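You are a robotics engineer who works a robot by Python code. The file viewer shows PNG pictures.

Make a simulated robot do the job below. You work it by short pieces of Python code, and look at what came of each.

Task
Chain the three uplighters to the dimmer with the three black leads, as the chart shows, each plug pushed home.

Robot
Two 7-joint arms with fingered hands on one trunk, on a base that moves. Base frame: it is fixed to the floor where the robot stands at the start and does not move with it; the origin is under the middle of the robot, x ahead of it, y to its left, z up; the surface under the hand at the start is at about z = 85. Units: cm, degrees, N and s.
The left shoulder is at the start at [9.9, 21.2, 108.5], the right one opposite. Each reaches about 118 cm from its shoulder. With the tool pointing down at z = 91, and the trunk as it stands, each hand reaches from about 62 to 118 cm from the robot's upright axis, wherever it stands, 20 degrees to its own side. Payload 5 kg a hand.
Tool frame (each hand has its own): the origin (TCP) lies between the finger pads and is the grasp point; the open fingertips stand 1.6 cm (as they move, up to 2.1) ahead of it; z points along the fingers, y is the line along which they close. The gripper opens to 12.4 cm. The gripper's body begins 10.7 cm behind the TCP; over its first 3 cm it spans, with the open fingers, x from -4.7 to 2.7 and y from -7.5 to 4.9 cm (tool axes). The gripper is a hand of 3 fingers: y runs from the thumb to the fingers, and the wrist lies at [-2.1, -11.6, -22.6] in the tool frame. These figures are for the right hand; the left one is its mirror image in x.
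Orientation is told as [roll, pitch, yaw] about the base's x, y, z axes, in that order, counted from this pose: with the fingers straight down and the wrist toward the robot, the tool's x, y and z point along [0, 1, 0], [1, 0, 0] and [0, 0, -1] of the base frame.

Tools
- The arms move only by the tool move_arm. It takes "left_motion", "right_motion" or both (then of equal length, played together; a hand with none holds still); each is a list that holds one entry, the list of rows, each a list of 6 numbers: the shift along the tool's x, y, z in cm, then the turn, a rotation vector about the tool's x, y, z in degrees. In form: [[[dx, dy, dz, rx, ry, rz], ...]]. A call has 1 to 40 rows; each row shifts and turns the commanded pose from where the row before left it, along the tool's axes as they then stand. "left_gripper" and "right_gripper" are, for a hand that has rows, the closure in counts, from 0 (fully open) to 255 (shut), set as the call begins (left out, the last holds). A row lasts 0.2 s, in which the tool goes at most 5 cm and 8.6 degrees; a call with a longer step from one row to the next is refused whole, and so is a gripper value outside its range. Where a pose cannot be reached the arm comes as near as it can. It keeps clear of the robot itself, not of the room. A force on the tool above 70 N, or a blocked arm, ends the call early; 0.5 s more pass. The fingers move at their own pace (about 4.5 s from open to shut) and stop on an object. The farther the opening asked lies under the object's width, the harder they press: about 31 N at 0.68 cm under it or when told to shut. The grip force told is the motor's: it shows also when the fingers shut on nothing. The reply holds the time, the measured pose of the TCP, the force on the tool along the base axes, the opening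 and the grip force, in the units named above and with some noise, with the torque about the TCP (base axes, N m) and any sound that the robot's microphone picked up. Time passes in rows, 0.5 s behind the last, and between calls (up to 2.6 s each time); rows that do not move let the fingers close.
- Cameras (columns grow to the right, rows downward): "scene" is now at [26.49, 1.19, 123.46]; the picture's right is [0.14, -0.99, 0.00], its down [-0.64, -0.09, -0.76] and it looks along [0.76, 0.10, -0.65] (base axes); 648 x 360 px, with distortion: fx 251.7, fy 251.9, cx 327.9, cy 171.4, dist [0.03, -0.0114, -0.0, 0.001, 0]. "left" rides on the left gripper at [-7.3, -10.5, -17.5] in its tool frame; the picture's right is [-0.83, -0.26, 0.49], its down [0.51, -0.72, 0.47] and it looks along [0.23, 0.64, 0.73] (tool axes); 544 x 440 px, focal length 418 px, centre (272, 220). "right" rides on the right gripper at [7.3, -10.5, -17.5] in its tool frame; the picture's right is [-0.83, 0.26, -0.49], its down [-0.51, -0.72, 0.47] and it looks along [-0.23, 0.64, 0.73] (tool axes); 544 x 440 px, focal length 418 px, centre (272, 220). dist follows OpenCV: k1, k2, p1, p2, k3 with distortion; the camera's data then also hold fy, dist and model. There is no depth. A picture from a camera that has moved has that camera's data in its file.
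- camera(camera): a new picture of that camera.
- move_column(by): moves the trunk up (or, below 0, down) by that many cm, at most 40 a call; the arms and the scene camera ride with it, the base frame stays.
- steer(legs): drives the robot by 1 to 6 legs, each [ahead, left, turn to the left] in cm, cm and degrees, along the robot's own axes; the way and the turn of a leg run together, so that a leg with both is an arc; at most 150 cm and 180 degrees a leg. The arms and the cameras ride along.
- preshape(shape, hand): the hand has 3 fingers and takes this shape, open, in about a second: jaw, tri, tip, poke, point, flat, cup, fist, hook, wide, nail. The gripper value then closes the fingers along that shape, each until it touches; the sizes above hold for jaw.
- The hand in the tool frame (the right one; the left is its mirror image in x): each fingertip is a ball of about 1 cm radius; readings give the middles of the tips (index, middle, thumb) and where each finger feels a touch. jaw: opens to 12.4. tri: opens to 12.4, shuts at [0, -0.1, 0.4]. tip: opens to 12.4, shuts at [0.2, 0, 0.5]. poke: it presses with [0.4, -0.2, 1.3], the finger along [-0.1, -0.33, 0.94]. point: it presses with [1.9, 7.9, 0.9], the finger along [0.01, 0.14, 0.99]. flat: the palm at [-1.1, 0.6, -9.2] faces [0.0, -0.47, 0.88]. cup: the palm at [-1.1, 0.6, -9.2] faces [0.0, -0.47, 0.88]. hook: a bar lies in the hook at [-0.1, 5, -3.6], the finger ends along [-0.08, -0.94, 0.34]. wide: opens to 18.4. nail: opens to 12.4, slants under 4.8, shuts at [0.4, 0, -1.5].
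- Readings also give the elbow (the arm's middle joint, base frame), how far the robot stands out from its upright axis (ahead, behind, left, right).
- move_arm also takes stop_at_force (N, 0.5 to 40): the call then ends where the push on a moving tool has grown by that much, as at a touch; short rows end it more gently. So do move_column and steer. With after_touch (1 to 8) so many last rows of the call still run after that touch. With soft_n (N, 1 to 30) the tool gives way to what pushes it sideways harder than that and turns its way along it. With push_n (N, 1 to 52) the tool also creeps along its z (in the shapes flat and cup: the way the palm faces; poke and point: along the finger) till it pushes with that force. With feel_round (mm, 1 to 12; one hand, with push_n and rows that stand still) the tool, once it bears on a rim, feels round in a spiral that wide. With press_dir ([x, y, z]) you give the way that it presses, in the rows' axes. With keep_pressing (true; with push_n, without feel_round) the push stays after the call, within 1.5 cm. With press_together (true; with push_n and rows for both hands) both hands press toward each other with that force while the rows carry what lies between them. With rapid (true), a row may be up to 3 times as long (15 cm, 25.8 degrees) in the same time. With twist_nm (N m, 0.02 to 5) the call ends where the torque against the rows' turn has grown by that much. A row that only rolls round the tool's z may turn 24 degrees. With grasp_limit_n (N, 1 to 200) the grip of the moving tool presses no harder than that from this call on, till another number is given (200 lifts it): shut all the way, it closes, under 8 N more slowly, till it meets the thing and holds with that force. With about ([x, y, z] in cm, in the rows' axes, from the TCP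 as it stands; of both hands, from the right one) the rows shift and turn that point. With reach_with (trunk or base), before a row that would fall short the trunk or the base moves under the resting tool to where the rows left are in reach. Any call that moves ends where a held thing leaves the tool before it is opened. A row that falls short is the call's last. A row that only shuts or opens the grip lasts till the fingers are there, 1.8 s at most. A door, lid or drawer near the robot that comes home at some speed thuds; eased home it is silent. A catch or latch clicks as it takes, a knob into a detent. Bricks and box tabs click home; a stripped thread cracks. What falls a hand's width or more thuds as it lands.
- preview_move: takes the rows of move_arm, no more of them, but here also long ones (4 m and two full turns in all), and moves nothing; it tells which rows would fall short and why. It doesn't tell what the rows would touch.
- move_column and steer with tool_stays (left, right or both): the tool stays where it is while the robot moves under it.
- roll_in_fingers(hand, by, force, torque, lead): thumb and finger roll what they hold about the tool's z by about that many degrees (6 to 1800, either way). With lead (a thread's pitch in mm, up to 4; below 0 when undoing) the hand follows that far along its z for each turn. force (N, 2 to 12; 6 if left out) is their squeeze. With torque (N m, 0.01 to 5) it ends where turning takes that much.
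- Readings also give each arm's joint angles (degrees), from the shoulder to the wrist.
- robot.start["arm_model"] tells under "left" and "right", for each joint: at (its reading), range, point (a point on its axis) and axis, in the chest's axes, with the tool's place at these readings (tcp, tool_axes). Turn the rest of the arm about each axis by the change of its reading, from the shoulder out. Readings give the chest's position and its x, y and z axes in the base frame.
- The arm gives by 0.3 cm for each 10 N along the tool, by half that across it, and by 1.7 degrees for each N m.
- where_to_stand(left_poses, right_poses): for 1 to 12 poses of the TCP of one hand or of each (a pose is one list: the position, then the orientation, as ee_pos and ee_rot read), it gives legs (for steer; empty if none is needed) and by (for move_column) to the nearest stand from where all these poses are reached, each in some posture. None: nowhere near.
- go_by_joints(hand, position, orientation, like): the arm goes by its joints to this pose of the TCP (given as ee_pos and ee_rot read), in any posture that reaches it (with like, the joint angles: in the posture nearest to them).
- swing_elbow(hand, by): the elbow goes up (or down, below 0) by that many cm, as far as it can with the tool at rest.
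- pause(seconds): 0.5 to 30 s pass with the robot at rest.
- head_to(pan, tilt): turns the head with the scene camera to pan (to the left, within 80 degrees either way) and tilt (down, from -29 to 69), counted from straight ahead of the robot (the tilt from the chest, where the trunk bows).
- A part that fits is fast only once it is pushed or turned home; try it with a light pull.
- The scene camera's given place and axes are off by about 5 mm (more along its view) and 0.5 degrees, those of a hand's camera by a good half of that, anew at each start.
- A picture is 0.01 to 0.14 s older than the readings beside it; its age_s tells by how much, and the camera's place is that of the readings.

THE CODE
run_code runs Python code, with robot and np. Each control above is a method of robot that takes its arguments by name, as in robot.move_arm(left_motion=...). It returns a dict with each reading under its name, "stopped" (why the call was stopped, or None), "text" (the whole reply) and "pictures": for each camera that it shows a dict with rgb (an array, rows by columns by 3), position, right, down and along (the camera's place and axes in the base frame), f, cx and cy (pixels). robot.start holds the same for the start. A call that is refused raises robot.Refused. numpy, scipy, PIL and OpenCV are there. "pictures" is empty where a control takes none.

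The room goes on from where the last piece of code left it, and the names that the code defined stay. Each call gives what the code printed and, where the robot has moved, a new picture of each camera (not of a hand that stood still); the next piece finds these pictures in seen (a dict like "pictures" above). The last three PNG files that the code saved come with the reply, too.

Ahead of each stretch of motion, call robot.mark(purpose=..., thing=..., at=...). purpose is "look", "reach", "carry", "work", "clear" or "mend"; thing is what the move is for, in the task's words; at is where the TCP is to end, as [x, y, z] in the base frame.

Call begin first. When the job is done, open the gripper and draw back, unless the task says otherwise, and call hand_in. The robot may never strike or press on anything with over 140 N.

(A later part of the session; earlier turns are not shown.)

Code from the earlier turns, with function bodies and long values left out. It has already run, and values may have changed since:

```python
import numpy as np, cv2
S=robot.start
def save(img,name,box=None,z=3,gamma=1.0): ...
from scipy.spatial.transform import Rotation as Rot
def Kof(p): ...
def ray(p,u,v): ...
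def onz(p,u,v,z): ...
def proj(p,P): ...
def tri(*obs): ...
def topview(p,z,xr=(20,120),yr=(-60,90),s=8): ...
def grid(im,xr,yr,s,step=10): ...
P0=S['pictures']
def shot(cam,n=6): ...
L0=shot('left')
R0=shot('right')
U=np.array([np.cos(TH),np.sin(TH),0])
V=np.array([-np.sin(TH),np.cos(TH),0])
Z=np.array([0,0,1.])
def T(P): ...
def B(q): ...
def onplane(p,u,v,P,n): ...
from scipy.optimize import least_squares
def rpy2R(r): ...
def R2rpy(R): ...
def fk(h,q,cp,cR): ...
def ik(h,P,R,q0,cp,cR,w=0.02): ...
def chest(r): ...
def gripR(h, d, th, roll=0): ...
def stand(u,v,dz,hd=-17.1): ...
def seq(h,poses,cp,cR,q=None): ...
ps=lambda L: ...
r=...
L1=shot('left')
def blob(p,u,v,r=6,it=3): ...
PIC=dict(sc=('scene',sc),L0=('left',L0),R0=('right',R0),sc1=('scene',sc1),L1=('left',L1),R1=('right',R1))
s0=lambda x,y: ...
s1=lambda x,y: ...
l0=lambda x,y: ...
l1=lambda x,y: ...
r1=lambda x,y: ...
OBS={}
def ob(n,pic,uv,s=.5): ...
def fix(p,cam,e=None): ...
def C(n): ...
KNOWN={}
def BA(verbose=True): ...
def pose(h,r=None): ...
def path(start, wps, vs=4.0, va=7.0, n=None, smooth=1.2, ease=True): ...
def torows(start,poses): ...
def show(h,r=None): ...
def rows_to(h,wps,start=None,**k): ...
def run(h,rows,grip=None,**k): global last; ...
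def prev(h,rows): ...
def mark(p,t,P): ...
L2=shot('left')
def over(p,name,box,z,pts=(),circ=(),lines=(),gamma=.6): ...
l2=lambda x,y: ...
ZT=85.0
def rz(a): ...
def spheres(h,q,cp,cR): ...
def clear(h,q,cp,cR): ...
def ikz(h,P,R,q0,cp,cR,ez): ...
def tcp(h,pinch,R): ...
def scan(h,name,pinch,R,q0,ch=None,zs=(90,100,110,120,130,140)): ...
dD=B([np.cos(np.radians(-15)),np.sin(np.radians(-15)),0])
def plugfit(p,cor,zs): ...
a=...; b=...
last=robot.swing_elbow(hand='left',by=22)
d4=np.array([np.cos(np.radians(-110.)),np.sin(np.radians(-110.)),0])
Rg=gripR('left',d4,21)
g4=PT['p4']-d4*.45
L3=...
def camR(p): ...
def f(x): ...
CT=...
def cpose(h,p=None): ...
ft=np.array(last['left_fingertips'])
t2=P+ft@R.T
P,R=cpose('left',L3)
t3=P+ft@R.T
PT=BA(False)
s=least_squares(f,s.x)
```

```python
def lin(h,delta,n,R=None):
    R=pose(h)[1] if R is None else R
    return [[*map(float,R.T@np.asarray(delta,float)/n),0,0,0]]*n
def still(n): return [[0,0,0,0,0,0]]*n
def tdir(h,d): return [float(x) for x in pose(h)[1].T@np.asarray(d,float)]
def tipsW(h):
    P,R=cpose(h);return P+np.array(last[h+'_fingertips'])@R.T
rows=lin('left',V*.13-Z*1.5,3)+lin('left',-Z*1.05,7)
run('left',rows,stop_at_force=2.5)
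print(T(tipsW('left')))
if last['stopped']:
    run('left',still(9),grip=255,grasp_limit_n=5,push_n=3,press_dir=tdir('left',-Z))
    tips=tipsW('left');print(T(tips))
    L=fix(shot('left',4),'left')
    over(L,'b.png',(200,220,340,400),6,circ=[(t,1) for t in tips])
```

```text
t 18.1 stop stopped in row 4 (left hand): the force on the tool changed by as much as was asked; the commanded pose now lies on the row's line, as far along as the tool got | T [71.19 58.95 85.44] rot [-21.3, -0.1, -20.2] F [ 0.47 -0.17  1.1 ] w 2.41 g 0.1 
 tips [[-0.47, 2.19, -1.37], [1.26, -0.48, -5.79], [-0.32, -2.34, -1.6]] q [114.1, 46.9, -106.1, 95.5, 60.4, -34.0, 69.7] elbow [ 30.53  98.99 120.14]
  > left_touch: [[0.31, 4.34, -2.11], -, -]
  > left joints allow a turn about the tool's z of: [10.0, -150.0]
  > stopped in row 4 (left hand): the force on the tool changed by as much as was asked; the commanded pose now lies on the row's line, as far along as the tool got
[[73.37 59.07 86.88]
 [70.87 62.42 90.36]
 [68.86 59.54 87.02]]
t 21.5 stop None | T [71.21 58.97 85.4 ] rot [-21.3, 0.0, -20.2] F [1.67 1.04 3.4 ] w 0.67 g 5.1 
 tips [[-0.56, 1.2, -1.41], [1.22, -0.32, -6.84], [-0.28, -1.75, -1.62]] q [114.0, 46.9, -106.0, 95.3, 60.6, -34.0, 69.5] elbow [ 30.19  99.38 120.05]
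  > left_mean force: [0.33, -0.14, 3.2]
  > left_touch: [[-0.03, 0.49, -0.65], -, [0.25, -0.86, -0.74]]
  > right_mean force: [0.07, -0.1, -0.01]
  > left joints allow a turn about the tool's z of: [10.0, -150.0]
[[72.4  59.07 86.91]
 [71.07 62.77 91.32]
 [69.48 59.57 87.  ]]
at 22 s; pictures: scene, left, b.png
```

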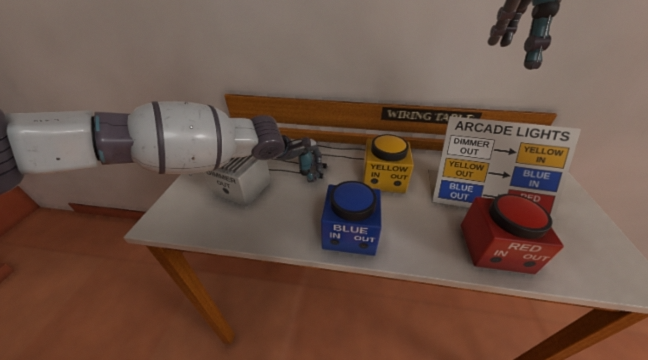

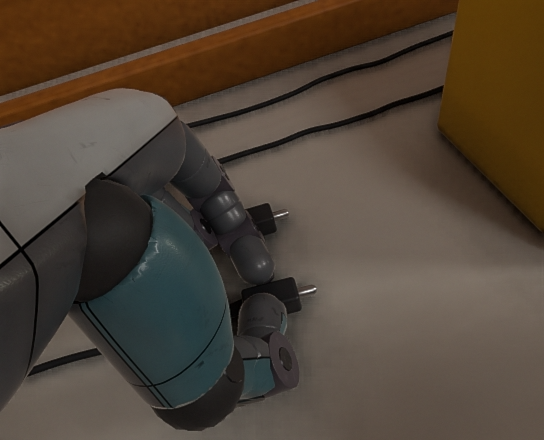

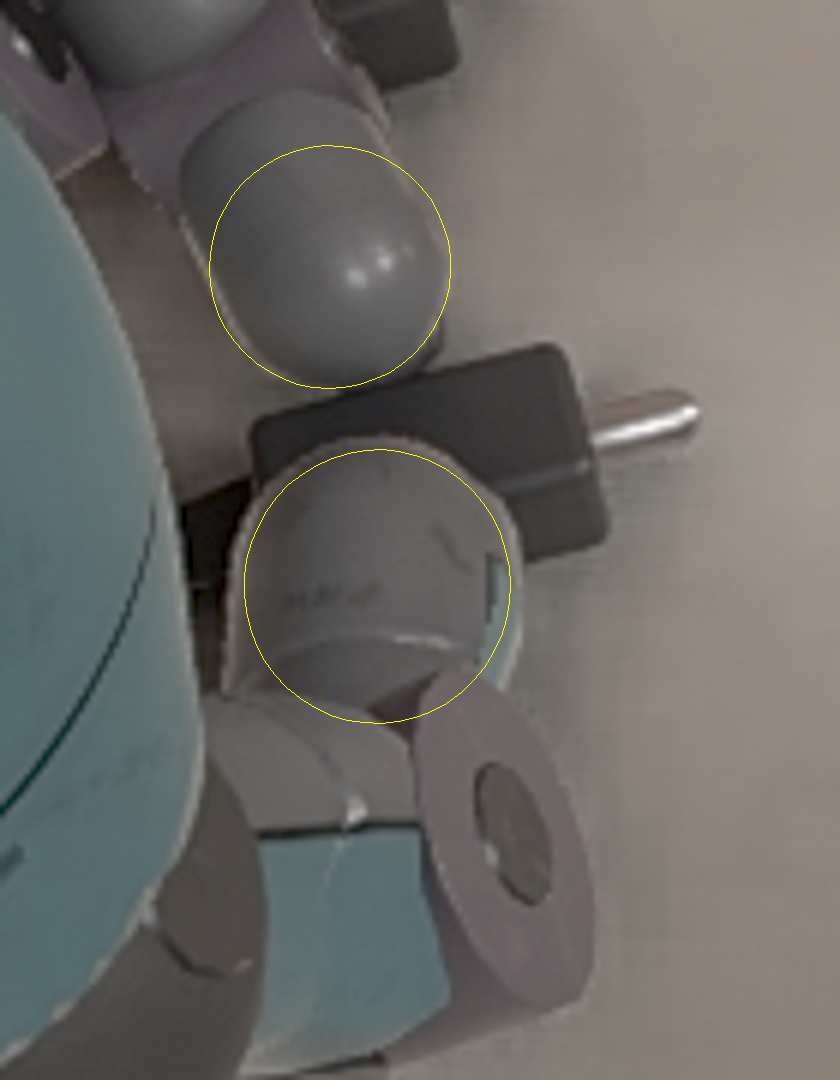

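```python
def pluglines(c,d,L=2.64,W=1.3,H=1.25,Lp=1.05,up=Z):
    d=np.array(d,float);s=np.cross(up,d);s/=np.linalg.norm(s);up=np.cross(d,s);k=lambda a,b,e:c+d*a*L/2+s*b*W/2+up*e*H/2;o=[]
    for a in(-1,1):
        for b in(-1,1): o+=[(k(-1,a,b),k(1,a,b)),(k(a,-1,b),k(a,1,b)),(k(a,b,-1),k(a,b,1))]
    return o+[(c+d*L/2,c+d*(L/2+Lp))]
def dirv(a): return np.array([np.cos(np.radians(a)),np.sin(np.radians(a)),0])
L4=shot('left');sc4=shot('scene');PIC['L4']=('left',L4);PIC['sc4']=('scene',sc4)
ln=pluglines(B([70.99,58.69,85.62]),dirv(-111.1))+pluglines(B([76.1,58.3,85.62]),dirv(-111.6))
P,R=cpose('left',L4)
tc=[P+R@np.array(x) for x in([0.31,4.34,-2.11],[-0.03,0.49,-0.65],[0.25,-0.86,-0.74])];print(T(np.array(tc)))
over(C('L4'),'b.png',(170,170,340,360),6,lines=ln,pts=tc)
over(C('L3'),'a.png',(170,170,340,360),6,lines=ln)
over(C('sc4'),'c.png',(285,135,340,195),18,lines=ln,pts=tc)
```

```text
[[75.6  59.96 87.25]
 [71.71 59.33 86.01]
 [70.38 59.69 85.99]]
at 22 s; pictures: b.png, a.png, c.png
```

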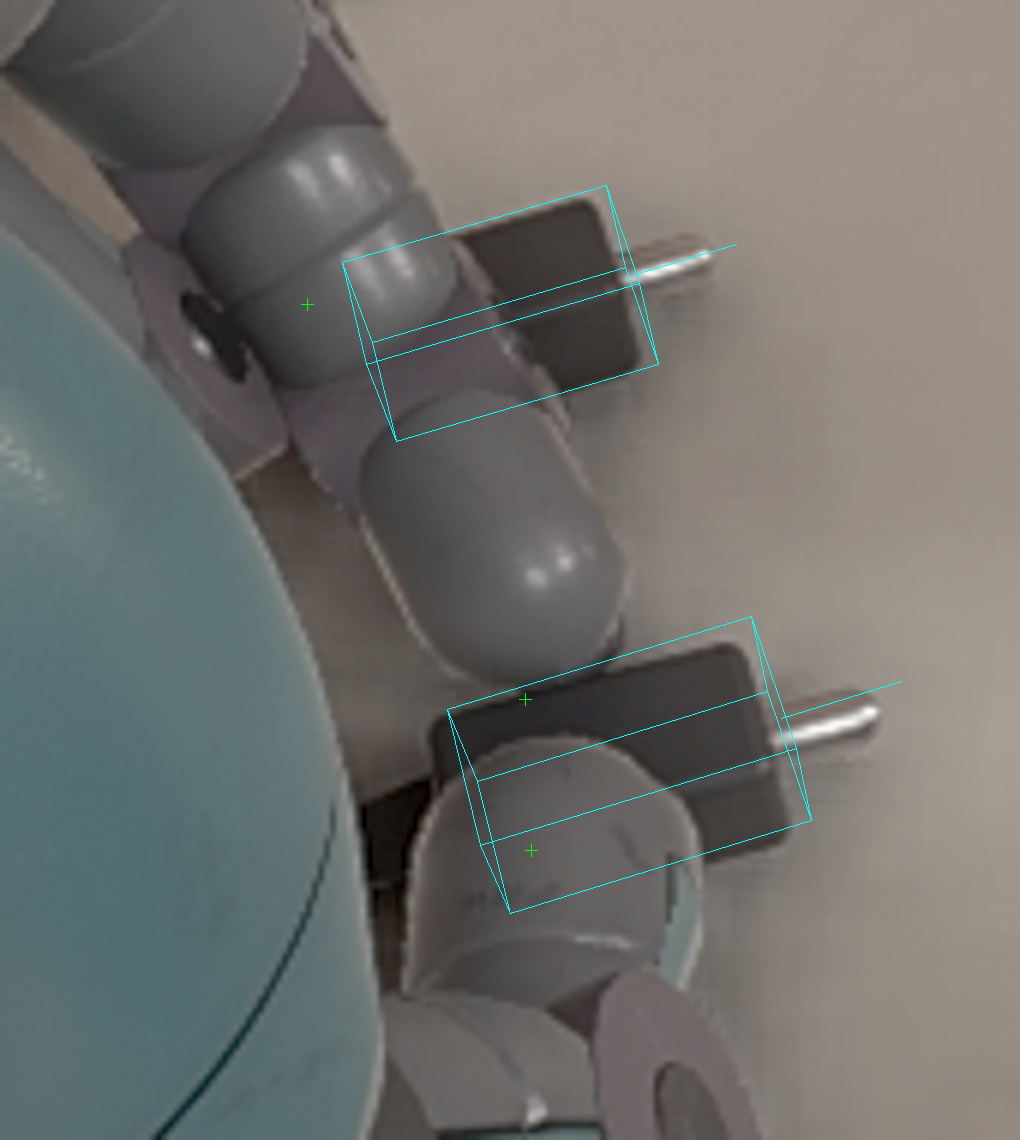

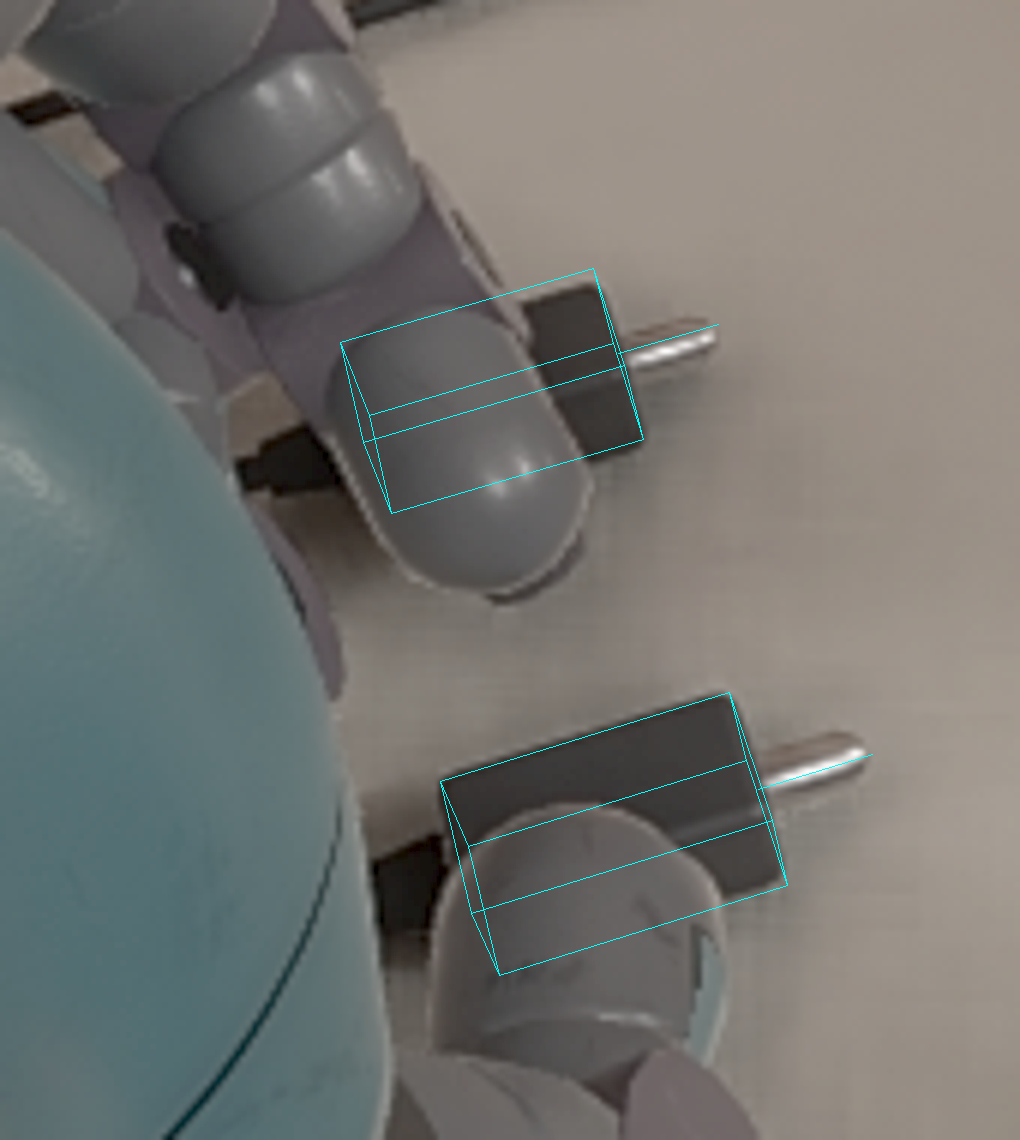

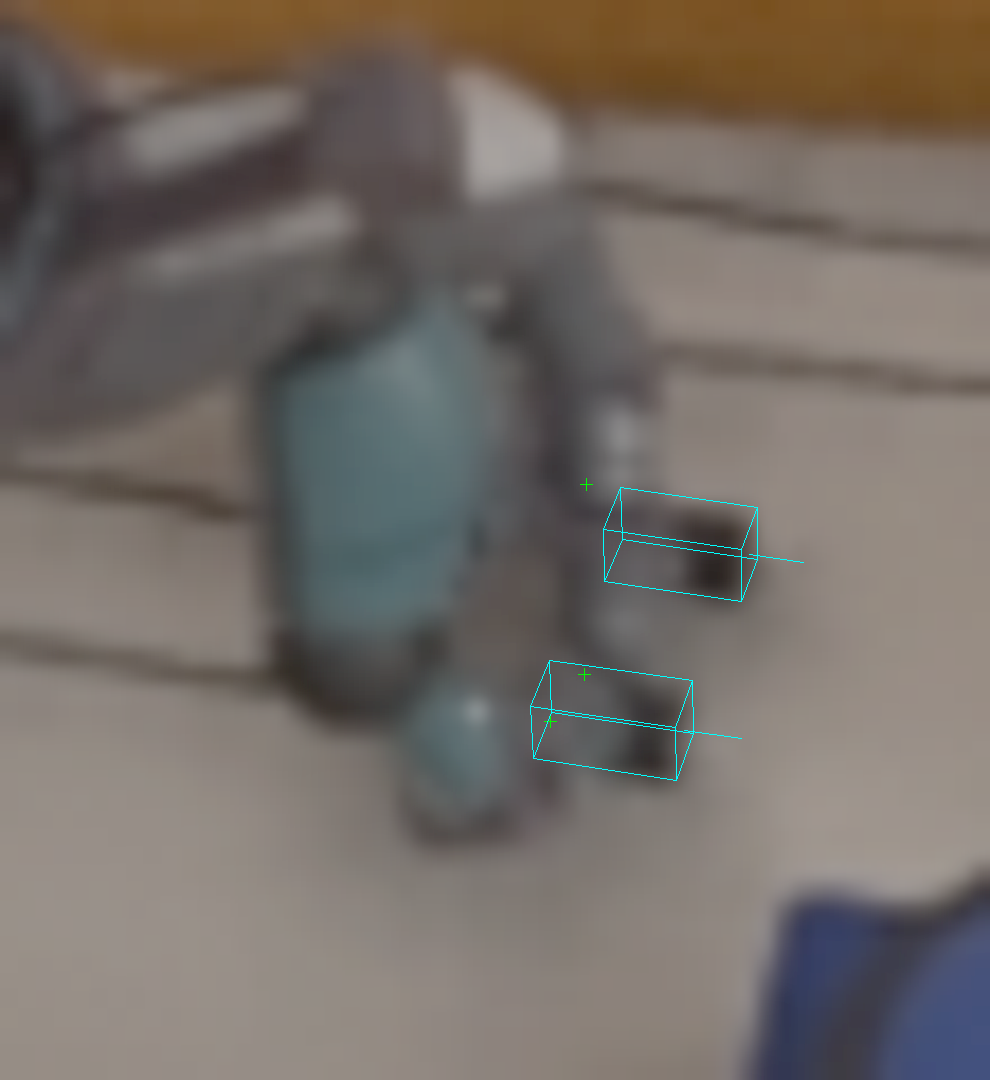

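```python
mark('mend','first black lead, plug for the dimmer',pose('left')[0]-Z)
run('left',still(8),grip=212,push_n=3,press_dir=tdir('left',-Z))
tips=tipsW('left');print(T(tips))
if tips[0][2]<86.45:
    run('left',still(7),grip=255,grasp_limit_n=6,push_n=3,press_dir=tdir('left',-Z))
    tips=tipsW('left');print(T(tips))
L=fix(shot('left',4),'left')
over(L,'b.png',(170,170,340,360),6,circ=[(t,1) for t in tips],lines=ln)
```

```text
t 24.2 stop None | T [71.27 59.03 84.64] rot [-21.3, 0.0, -20.2] F [-0.35  0.1   2.1 ] w 2.17 g 0.1 
 tips [[-0.51, 2.05, -1.43], [1.27, -0.33, -5.69], [-0.24, -2.05, -1.76]] q [113.2, 46.8, -105.9, 95.1, 59.8, -33.7, 69.8] elbow [ 30.33  99.11 119.57]
  > left_mean force: [-0.21, 0.48, 0.21]
  > left_touch: [-, -, [0.22, -1.36, -0.53]]
  > right_mean force: [0.12, -0.05, -0.1]
  > left joints allow a turn about the tool's z of: [10.0, -150.0]
[[73.12 59.05 86.22]
 [70.9  62.37 89.54]
 [69.04 59.63 86.42]]
t 26.4 stop None | T [71.07 59.04 84.38] rot [-21.3, 0.0, -20.2] F [-0.06  0.19  2.6 ] w 0.98 g 5.9 
 tips [[-0.59, 1.3, -1.42], [1.32, -0.27, -6.99], [-0.35, -1.68, -1.8]] q [113.0, 46.8, -105.8, 95.0, 59.8, -33.7, 69.7] elbow [ 30.33  99.11 119.57]
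  > left_mean force: [-0.12, 0.12, 2.44]
  > left_touch: [[-0.52, 0.57, -1.44], -, [-0.24, -1.01, -1.42]]
  > right_mean force: [-0.01, 0.17, -0.17]
  > left joints allow a turn about the tool's z of: [10.0, -150.0]
[[72.35 59.03 85.97]
 [71.   62.9  90.47]
 [69.4  59.55 86.24]]
at 26 s; pictures: scene, left, b.png
```

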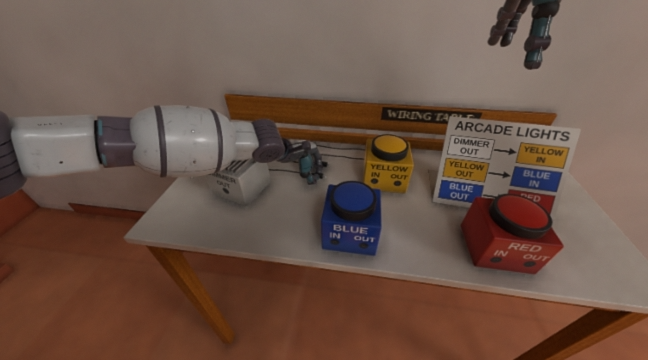

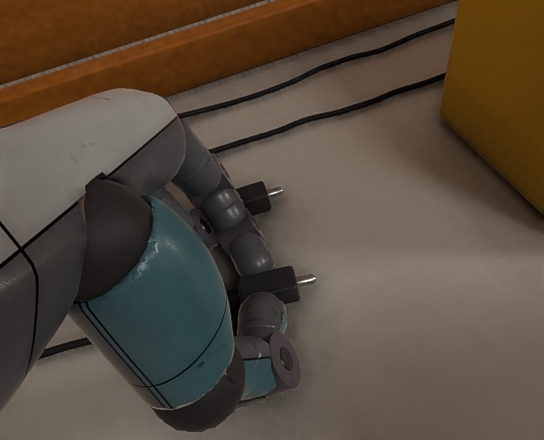

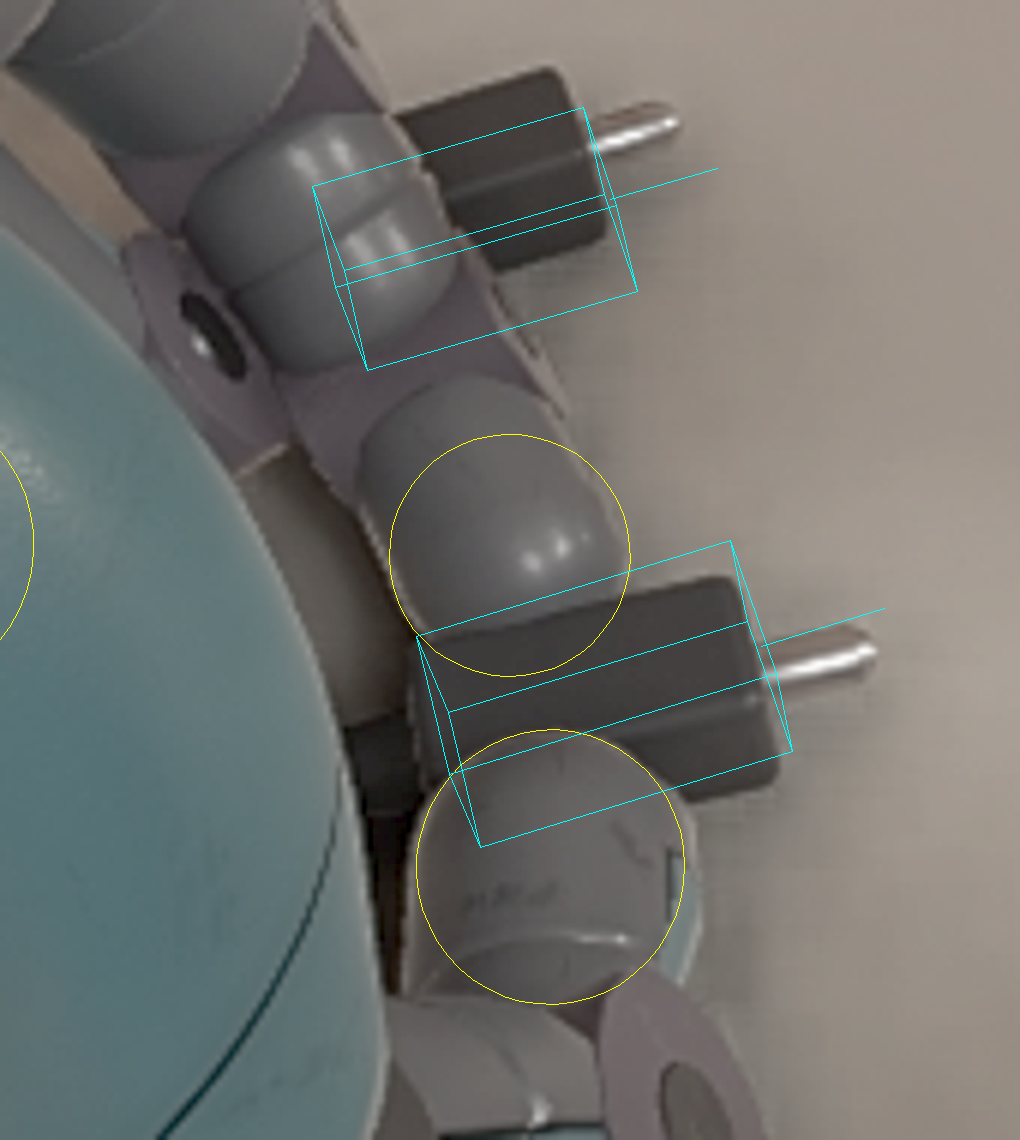

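```python
mark('carry','first black lead, plug for dimmer OUT',PT['Dout']-dD*4)
run('left',still(2)+lin('left',Z*4,5),grip=255,grasp_limit_n=22)
tips=tipsW('left');print(T(tips))
L5=shot('left',4);sc5=shot('scene');R5=shot('right',4)
over(fix(L5,'left'),'b.png',(170,170,340,360),6,circ=[(t,1) for t in tips])
over(fix(sc5,'scene'),'c.png',(285,135,340,195),18,circ=[(t,1) for t in tips])
```

```text
t 28.3 stop None | T [71.02 59.18 88.22] rot [-21.3, 0.0, -20.2] F [ 0.01  0.63 -0.4 ] w 0.61 g 10.3 
 tips [[-0.53, 1.2, -1.42], [1.37, -0.24, -7.21], [-0.28, -1.72, -1.6]] q [115.4, 47.9, -104.4, 96.7, 63.0, -36.4, 67.7] elbow [ 29.85  99.92 120.64]
  > left_touch: [[-0.05, 0.54, -0.69], -, [0.05, -0.96, -0.9]]
  > left joints allow a turn about the tool's z of: [20.0, -150.0]
[[72.34 59.12 89.79]
 [71.11 63.06 94.49]
 [69.44 59.57 89.86]]
at 28 s; pictures: scene, left, b.png, c.png
```

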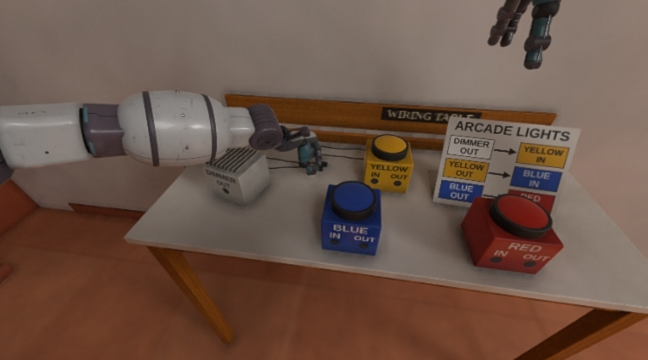

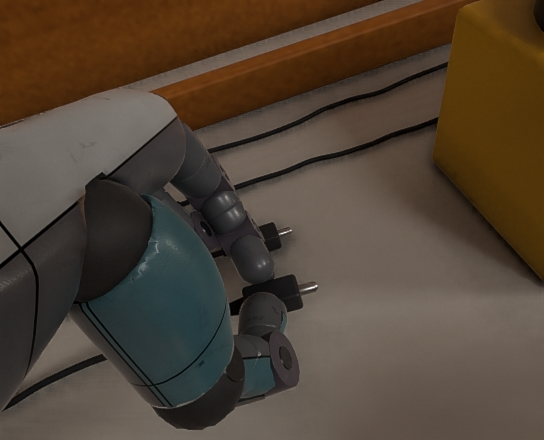

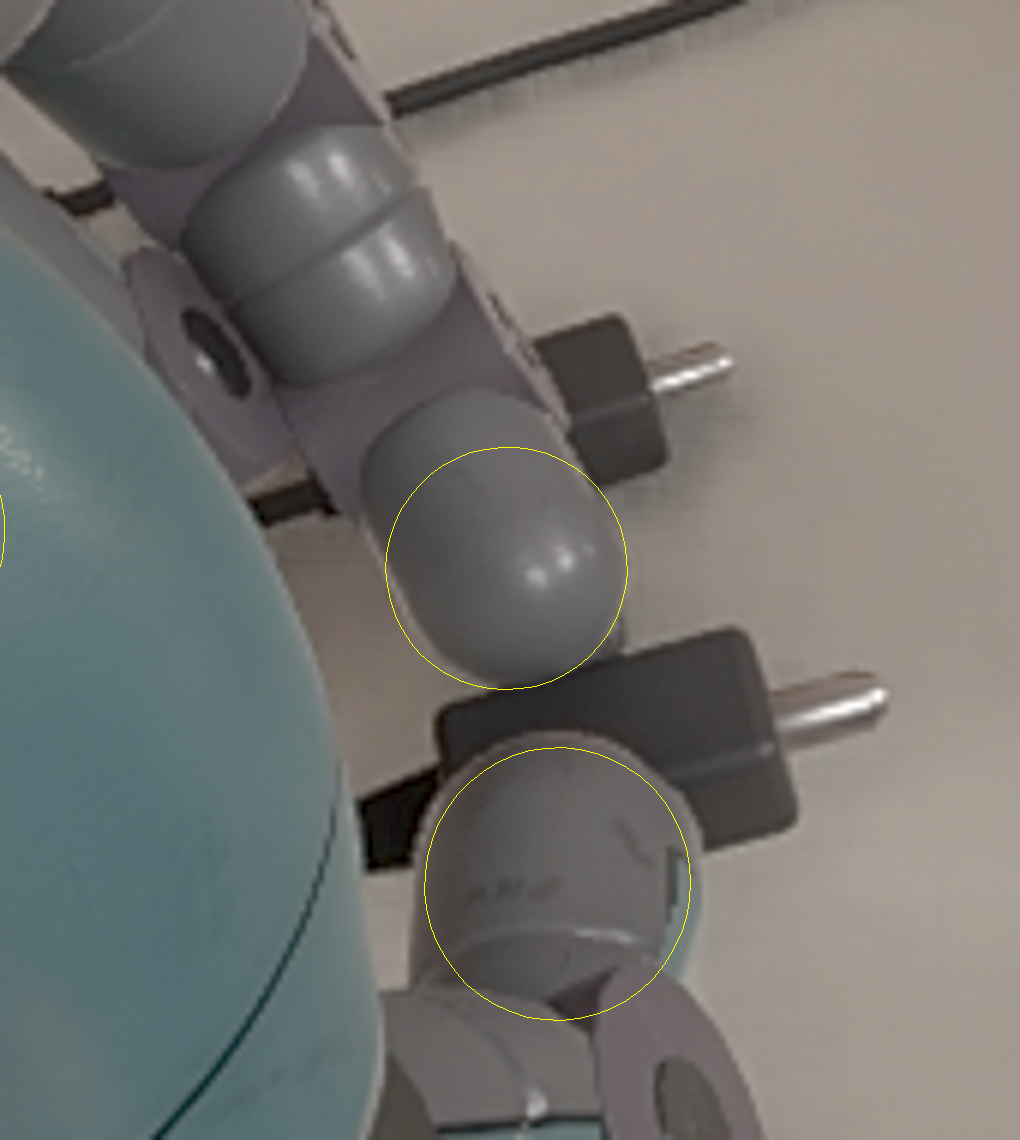

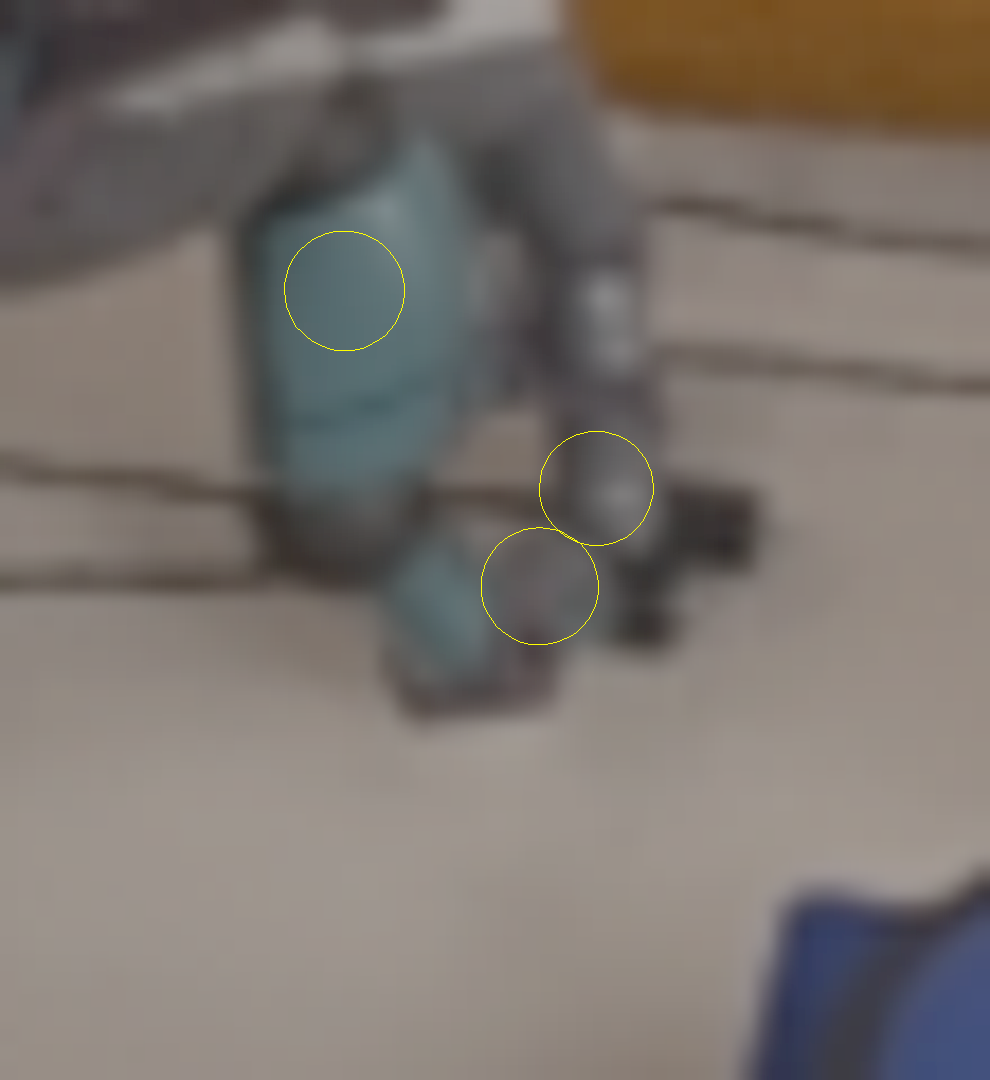

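```python
def check(h,rows,q=None,ch=None,start=None,every=2):
    ch=ch or chest(last);q=np.array(last[h+'_joint angles'] if q is None else q,float);p,R=start or pose(h);w1=(99,);w2=(99,);em=0
    for i,r in enumerate(rows):
        p=p+R@np.array(r[:3]);R=R@Rot.from_rotvec(np.radians(r[3:])).as_matrix()
        if i%every==0 or i==len(rows)-1:
            q,e=ik(h,p,R,q,*ch);a,b=clear(h,q,*ch);w1=min(w1,a+(i,));w2=min(w2,b+(i,));em=max(em,e)
    print('check',len(rows),w1,w2,'err',round(em,2),q.round(),T(fk(h,q,*ch)[2][3]).round());return q
def toolcam(h,rgb=None):
    c,M=CT[h];return fix(dict(position=c,right=M[:,0],down=M[:,1],along=M[:,2],f=417.6,cx=272.,cy=220.,rgb=rgb),h)
# the plug as it lay on the table in the first pinch, in the tool frame
P,R=cpose('left',L4);dt=R.T@dirv(-111.1);upt=R.T@Z;print(dt,upt)
tcm=toolcam('left',L5['rgb'])
b6=lambda x,y:(170+x/6,170+y/6)
for n,pp in [('L4',[(880,712),(777,735),(742,638),(428,717),(792,838)]),('L5',[(889,693),(777,725),(743,622),(434,708),(800,823)])]:
    s=np.cross(upt,dt);mid=np.array([0,-.21,-.8])
    print(n,[onplane(tcm,*b6(*a),mid+s*o,s) for a,o in zip(pp,(0,0,.66,.66,-.66))])
over(tcm,'b.png',(225,255,335,325),12)
over(toolcam('left',L4['rgb']),'a.png',(225,255,335,325),12)
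```

```text
[-0.93 -0.02  0.36] [-0.36  0.   -0.93]
L4 [array([-2.4 , -0.26,  1.05]), array([-1.61, -0.24,  0.59]), array([-1.78,  0.42,  0.05]), array([ 0.63,  0.46, -1.17]), array([-1.28, -0.9 ,  1.07])]
L5 [array([-2.59, -0.26,  0.84]), array([-1.69, -0.24,  0.45]), array([-1.9 ,  0.42, -0.15]), array([ 0.52,  0.46, -1.24]), array([-1.45, -0.9 ,  0.9 ])]
at 28 s; pictures: b.png, a.png
```

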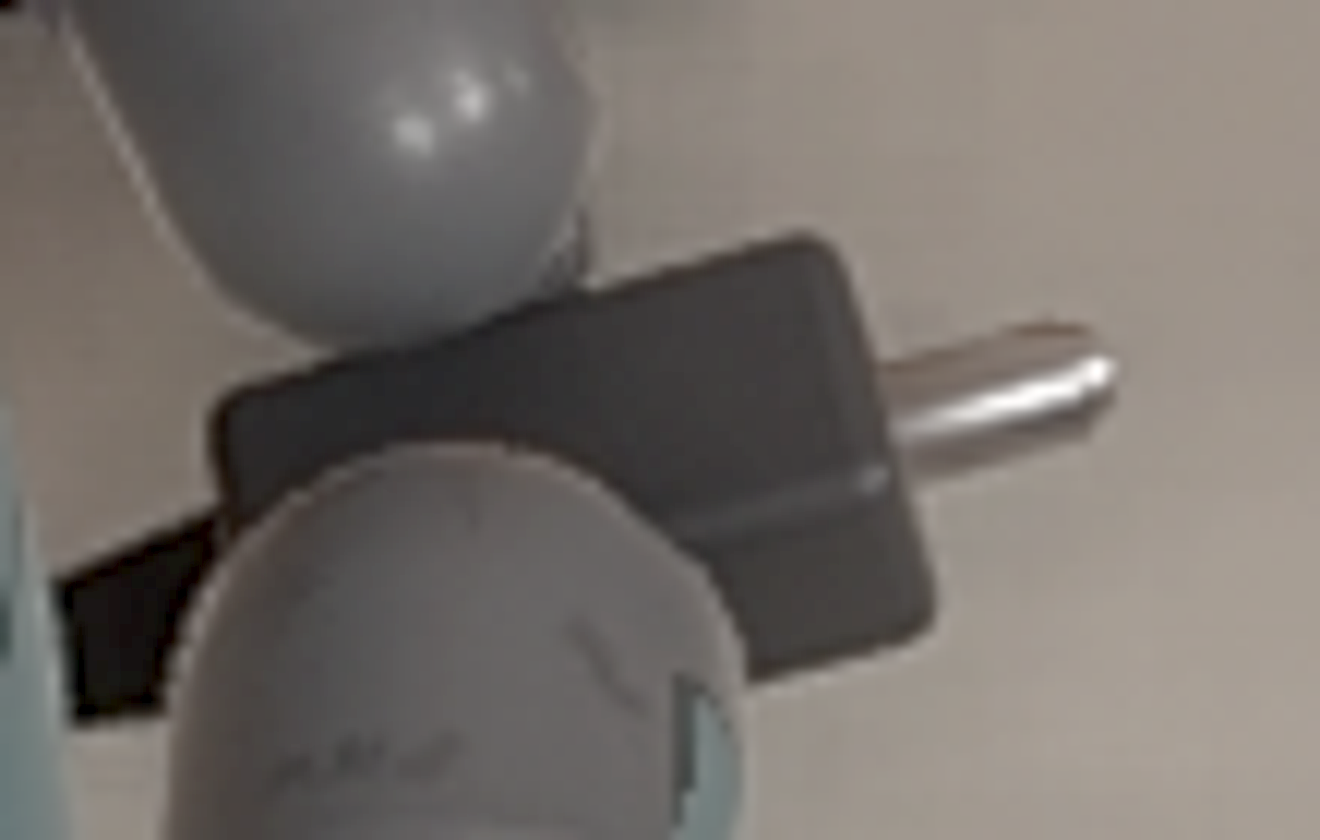

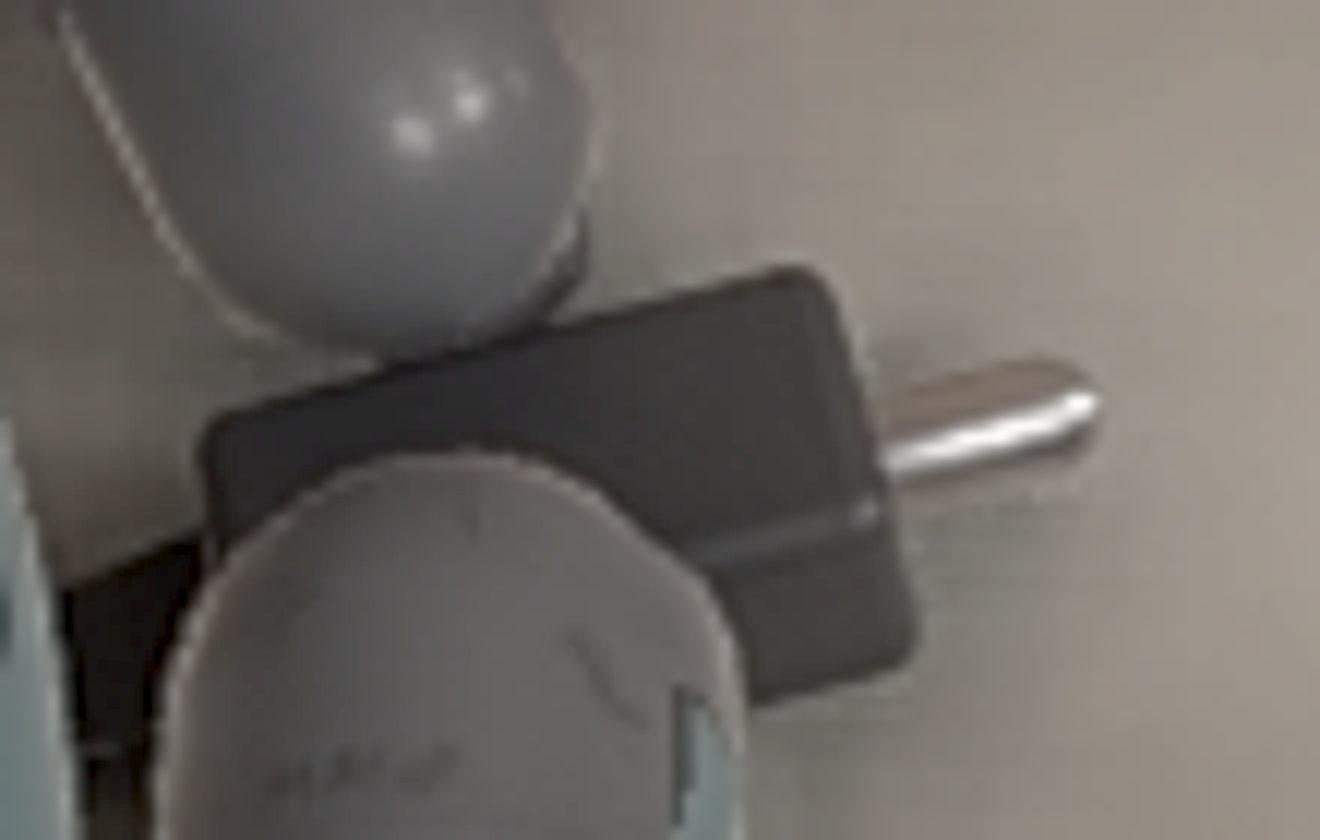

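```python
def unit(a): a=np.asarray(a,float);return a/np.linalg.norm(a)
HELD={}
HELD['left']=dict(tip=np.array([-2.67,-.44,.52]),d=unit([-.945,-.08,.32]))
def plugpose(h,tipW,dW,roll=0):
    d=HELD[h]['d'];y=unit(np.array([0,1.,0])-d*d[1]);dW=unit(dW)
    yW=unit(np.cross(Z,dW))*(1 if (d[0]<0) else -1)
    R=Rot.from_rotvec(dW*np.radians(roll)).as_matrix()@np.stack([dW,yW,np.cross(dW,yW)],1)@np.stack([d,y,np.cross(d,y)],1).T
    return np.asarray(tipW)-R@HELD[h]['tip'],R
def tv(a): return B(dirv(a))
wps=[plugpose('left',B([62,60,94]),tv(-75)),plugpose('left',B([51,68,95]),tv(-45)),plugpose('left',B([49,81,91]),tv(-20)),plugpose('left',PT['Dout']-dD*5,dD)+(2,)]
rows=rows_to('left',wps,vs=3,va=6);check('left',rows);x=prev('left',rows)
if 'every row is in reach' in x['text']:
    run('left',rows)
    L6=shot('left');sc6=shot('scene',10);PIC['L6']=('left',L6);PIC['sc6']=('scene',sc6)
    def heldlines(h,P,R):
        H=HELD[h];d=R@H['d'];return pluglines(P+R@H['tip']-d*2.37,d,up=np.cross(d,R[:,1]))
    P,R=cpose('left',L6)
    over(C('L6'),'b.png',(200,200,460,380),5,pts=[PT['Dout']],lines=heldlines('left',P,R))
    over(C('sc6'),'c.png',(160,130,300,230),9,pts=[PT['Dout']],lines=heldlines('left',P,R))
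```

```text
check 18 (5.8, 'w7', 'dimmer', 0) (2.8, 'hand0', 'dimmer', 10) err 0.05 [ 110.   71. -102.  129.   40.  -96.  148.] [ 14. 111. 120.]
18 rows: every row is in reach
left fingertips at the last pose, as now bent (base frame): [[73.0, 67.5, 90.0], [69.1, 67.9, 94.9], [71.4, 65.1, 90.1]]
t 32.3 stop None | T [49.61 84.82 88.3 ] rot [-18.6, 0.1, 62.6] F [ 0.04 -1.14  0.2 ] w 0.61 g 10.1 
 tips [[-0.53, 1.2, -1.42], [1.27, -0.2, -7.1], [-0.45, -1.63, -1.61]] q [110.4, 70.5, -102.2, 129.0, 40.0, -96.7, 148.4] elbow [ 13.97 110.06 120.19]
  > left_touch: [[-0.07, 0.53, -0.7], -, [0.02, -0.84, -0.67]]
  > left joints allow a turn about the tool's z of: [100.0, -30.0]
at 32 s; pictures: scene, left, b.png, c.png
```

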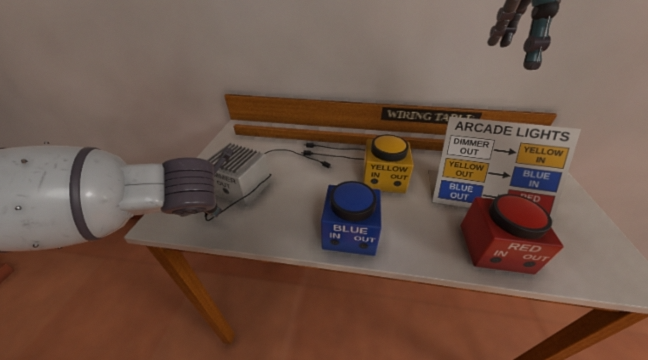

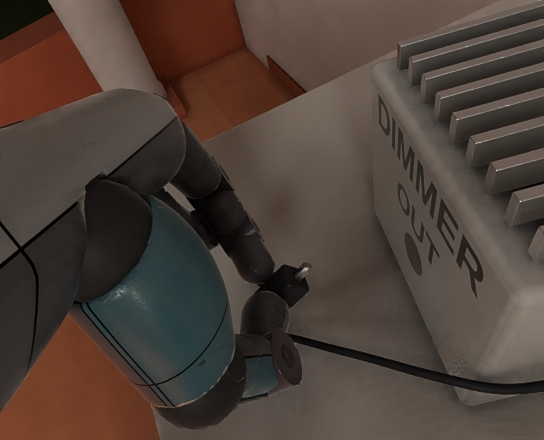

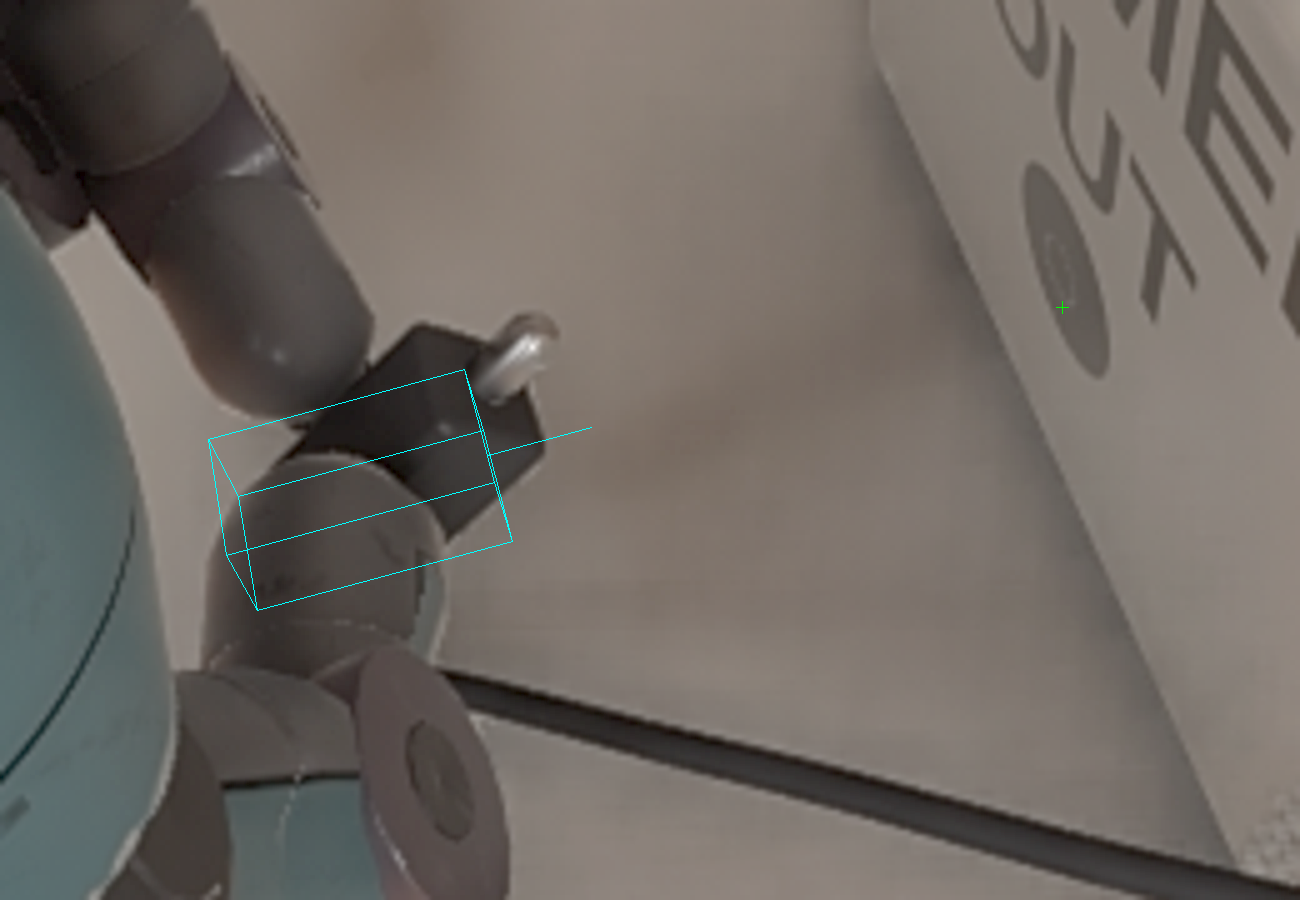

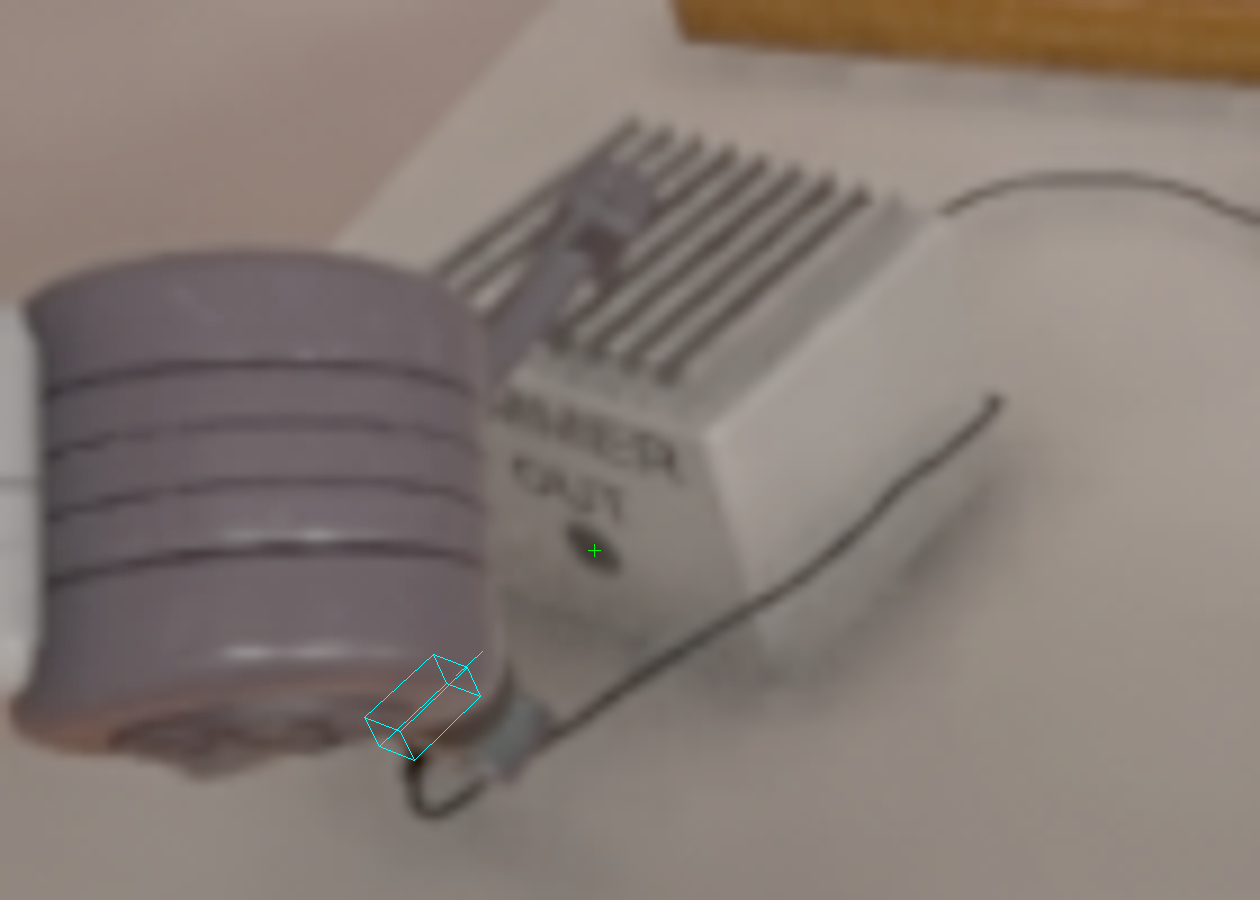

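```python
Rd=gripR('left',tv(0),19)
Pd=tcp('left',B([48.5,82.5,87.4]),Rd)
mark('mend','first black lead, plug for dimmer OUT',Pd)
rows=rows_to('left',[(Pd,Rd,1)],va=5);check('left',rows)
run('left',rows)
run('left',still(4),push_n=2,press_dir=tdir('left',-Z))
tips=tipsW('left');print(T(tips))
over(fix(shot('left',4),'left'),'b.png',(200,200,460,440),5)
over(fix(shot('scene'),'scene'),'c.png',(160,130,360,250),7)
```

```text
check 6 (11.7, 'w7', 'dimmer', 4) (5.9, 'hand5', 'dimmer', 5) err 0.01 [ 107.   64. -102.  127.   43. -104.  162.] [ 18. 108. 118.]
t 34.1 stop None | T [48.67 82.44 86.16] rot [-19.1, -0.2, 72.9] F [ 1.43 -0.92  2.9 ] w 0.61 g 21.5 
 tips [[-0.72, 1.06, -1.45], [1.27, -0.2, -7.1], [-0.28, -1.69, -1.64]] q [108.6, 64.2, -103.1, 127.6, 43.3, -104.2, 162.2] elbow [ 18.65 108.25 118.73]
  > left_touch: [[-0.09, 0.38, -0.71], -, [-0.31, -1.0, -0.66]]
  > left joints allow a turn about the tool's z of: [120.0, -20.0]
t 35.1 stop None | T [48.65 82.46 86.18] rot [-19.1, -0.2, 73.0] F [1.47 0.66 0.8 ] w 0.52 g 22.4 
 tips [[-0.58, 1.1, -1.43], [1.27, -0.2, -7.1], [-0.16, -1.84, -1.66]] q [108.7, 64.3, -103.1, 127.6, 43.4, -104.2, 162.1] elbow [ 18.47 108.07 118.72]
  > left_mean force: [0.87, -0.56, 2.41]
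  > left_touch: [[0.0, 0.41, -0.68], -, [0.04, -1.05, -0.51]]
  > right_mean force: [-0.15, 0.05, 0.12]
  > left joints allow a turn about the tool's z of: [120.0, -20.0]
[[48.82 83.55 87.64]
 [45.23 82.22 92.4 ]
 [48.35 80.61 87.71]]
at 36 s; pictures: scene, left, b.png, c.png
```

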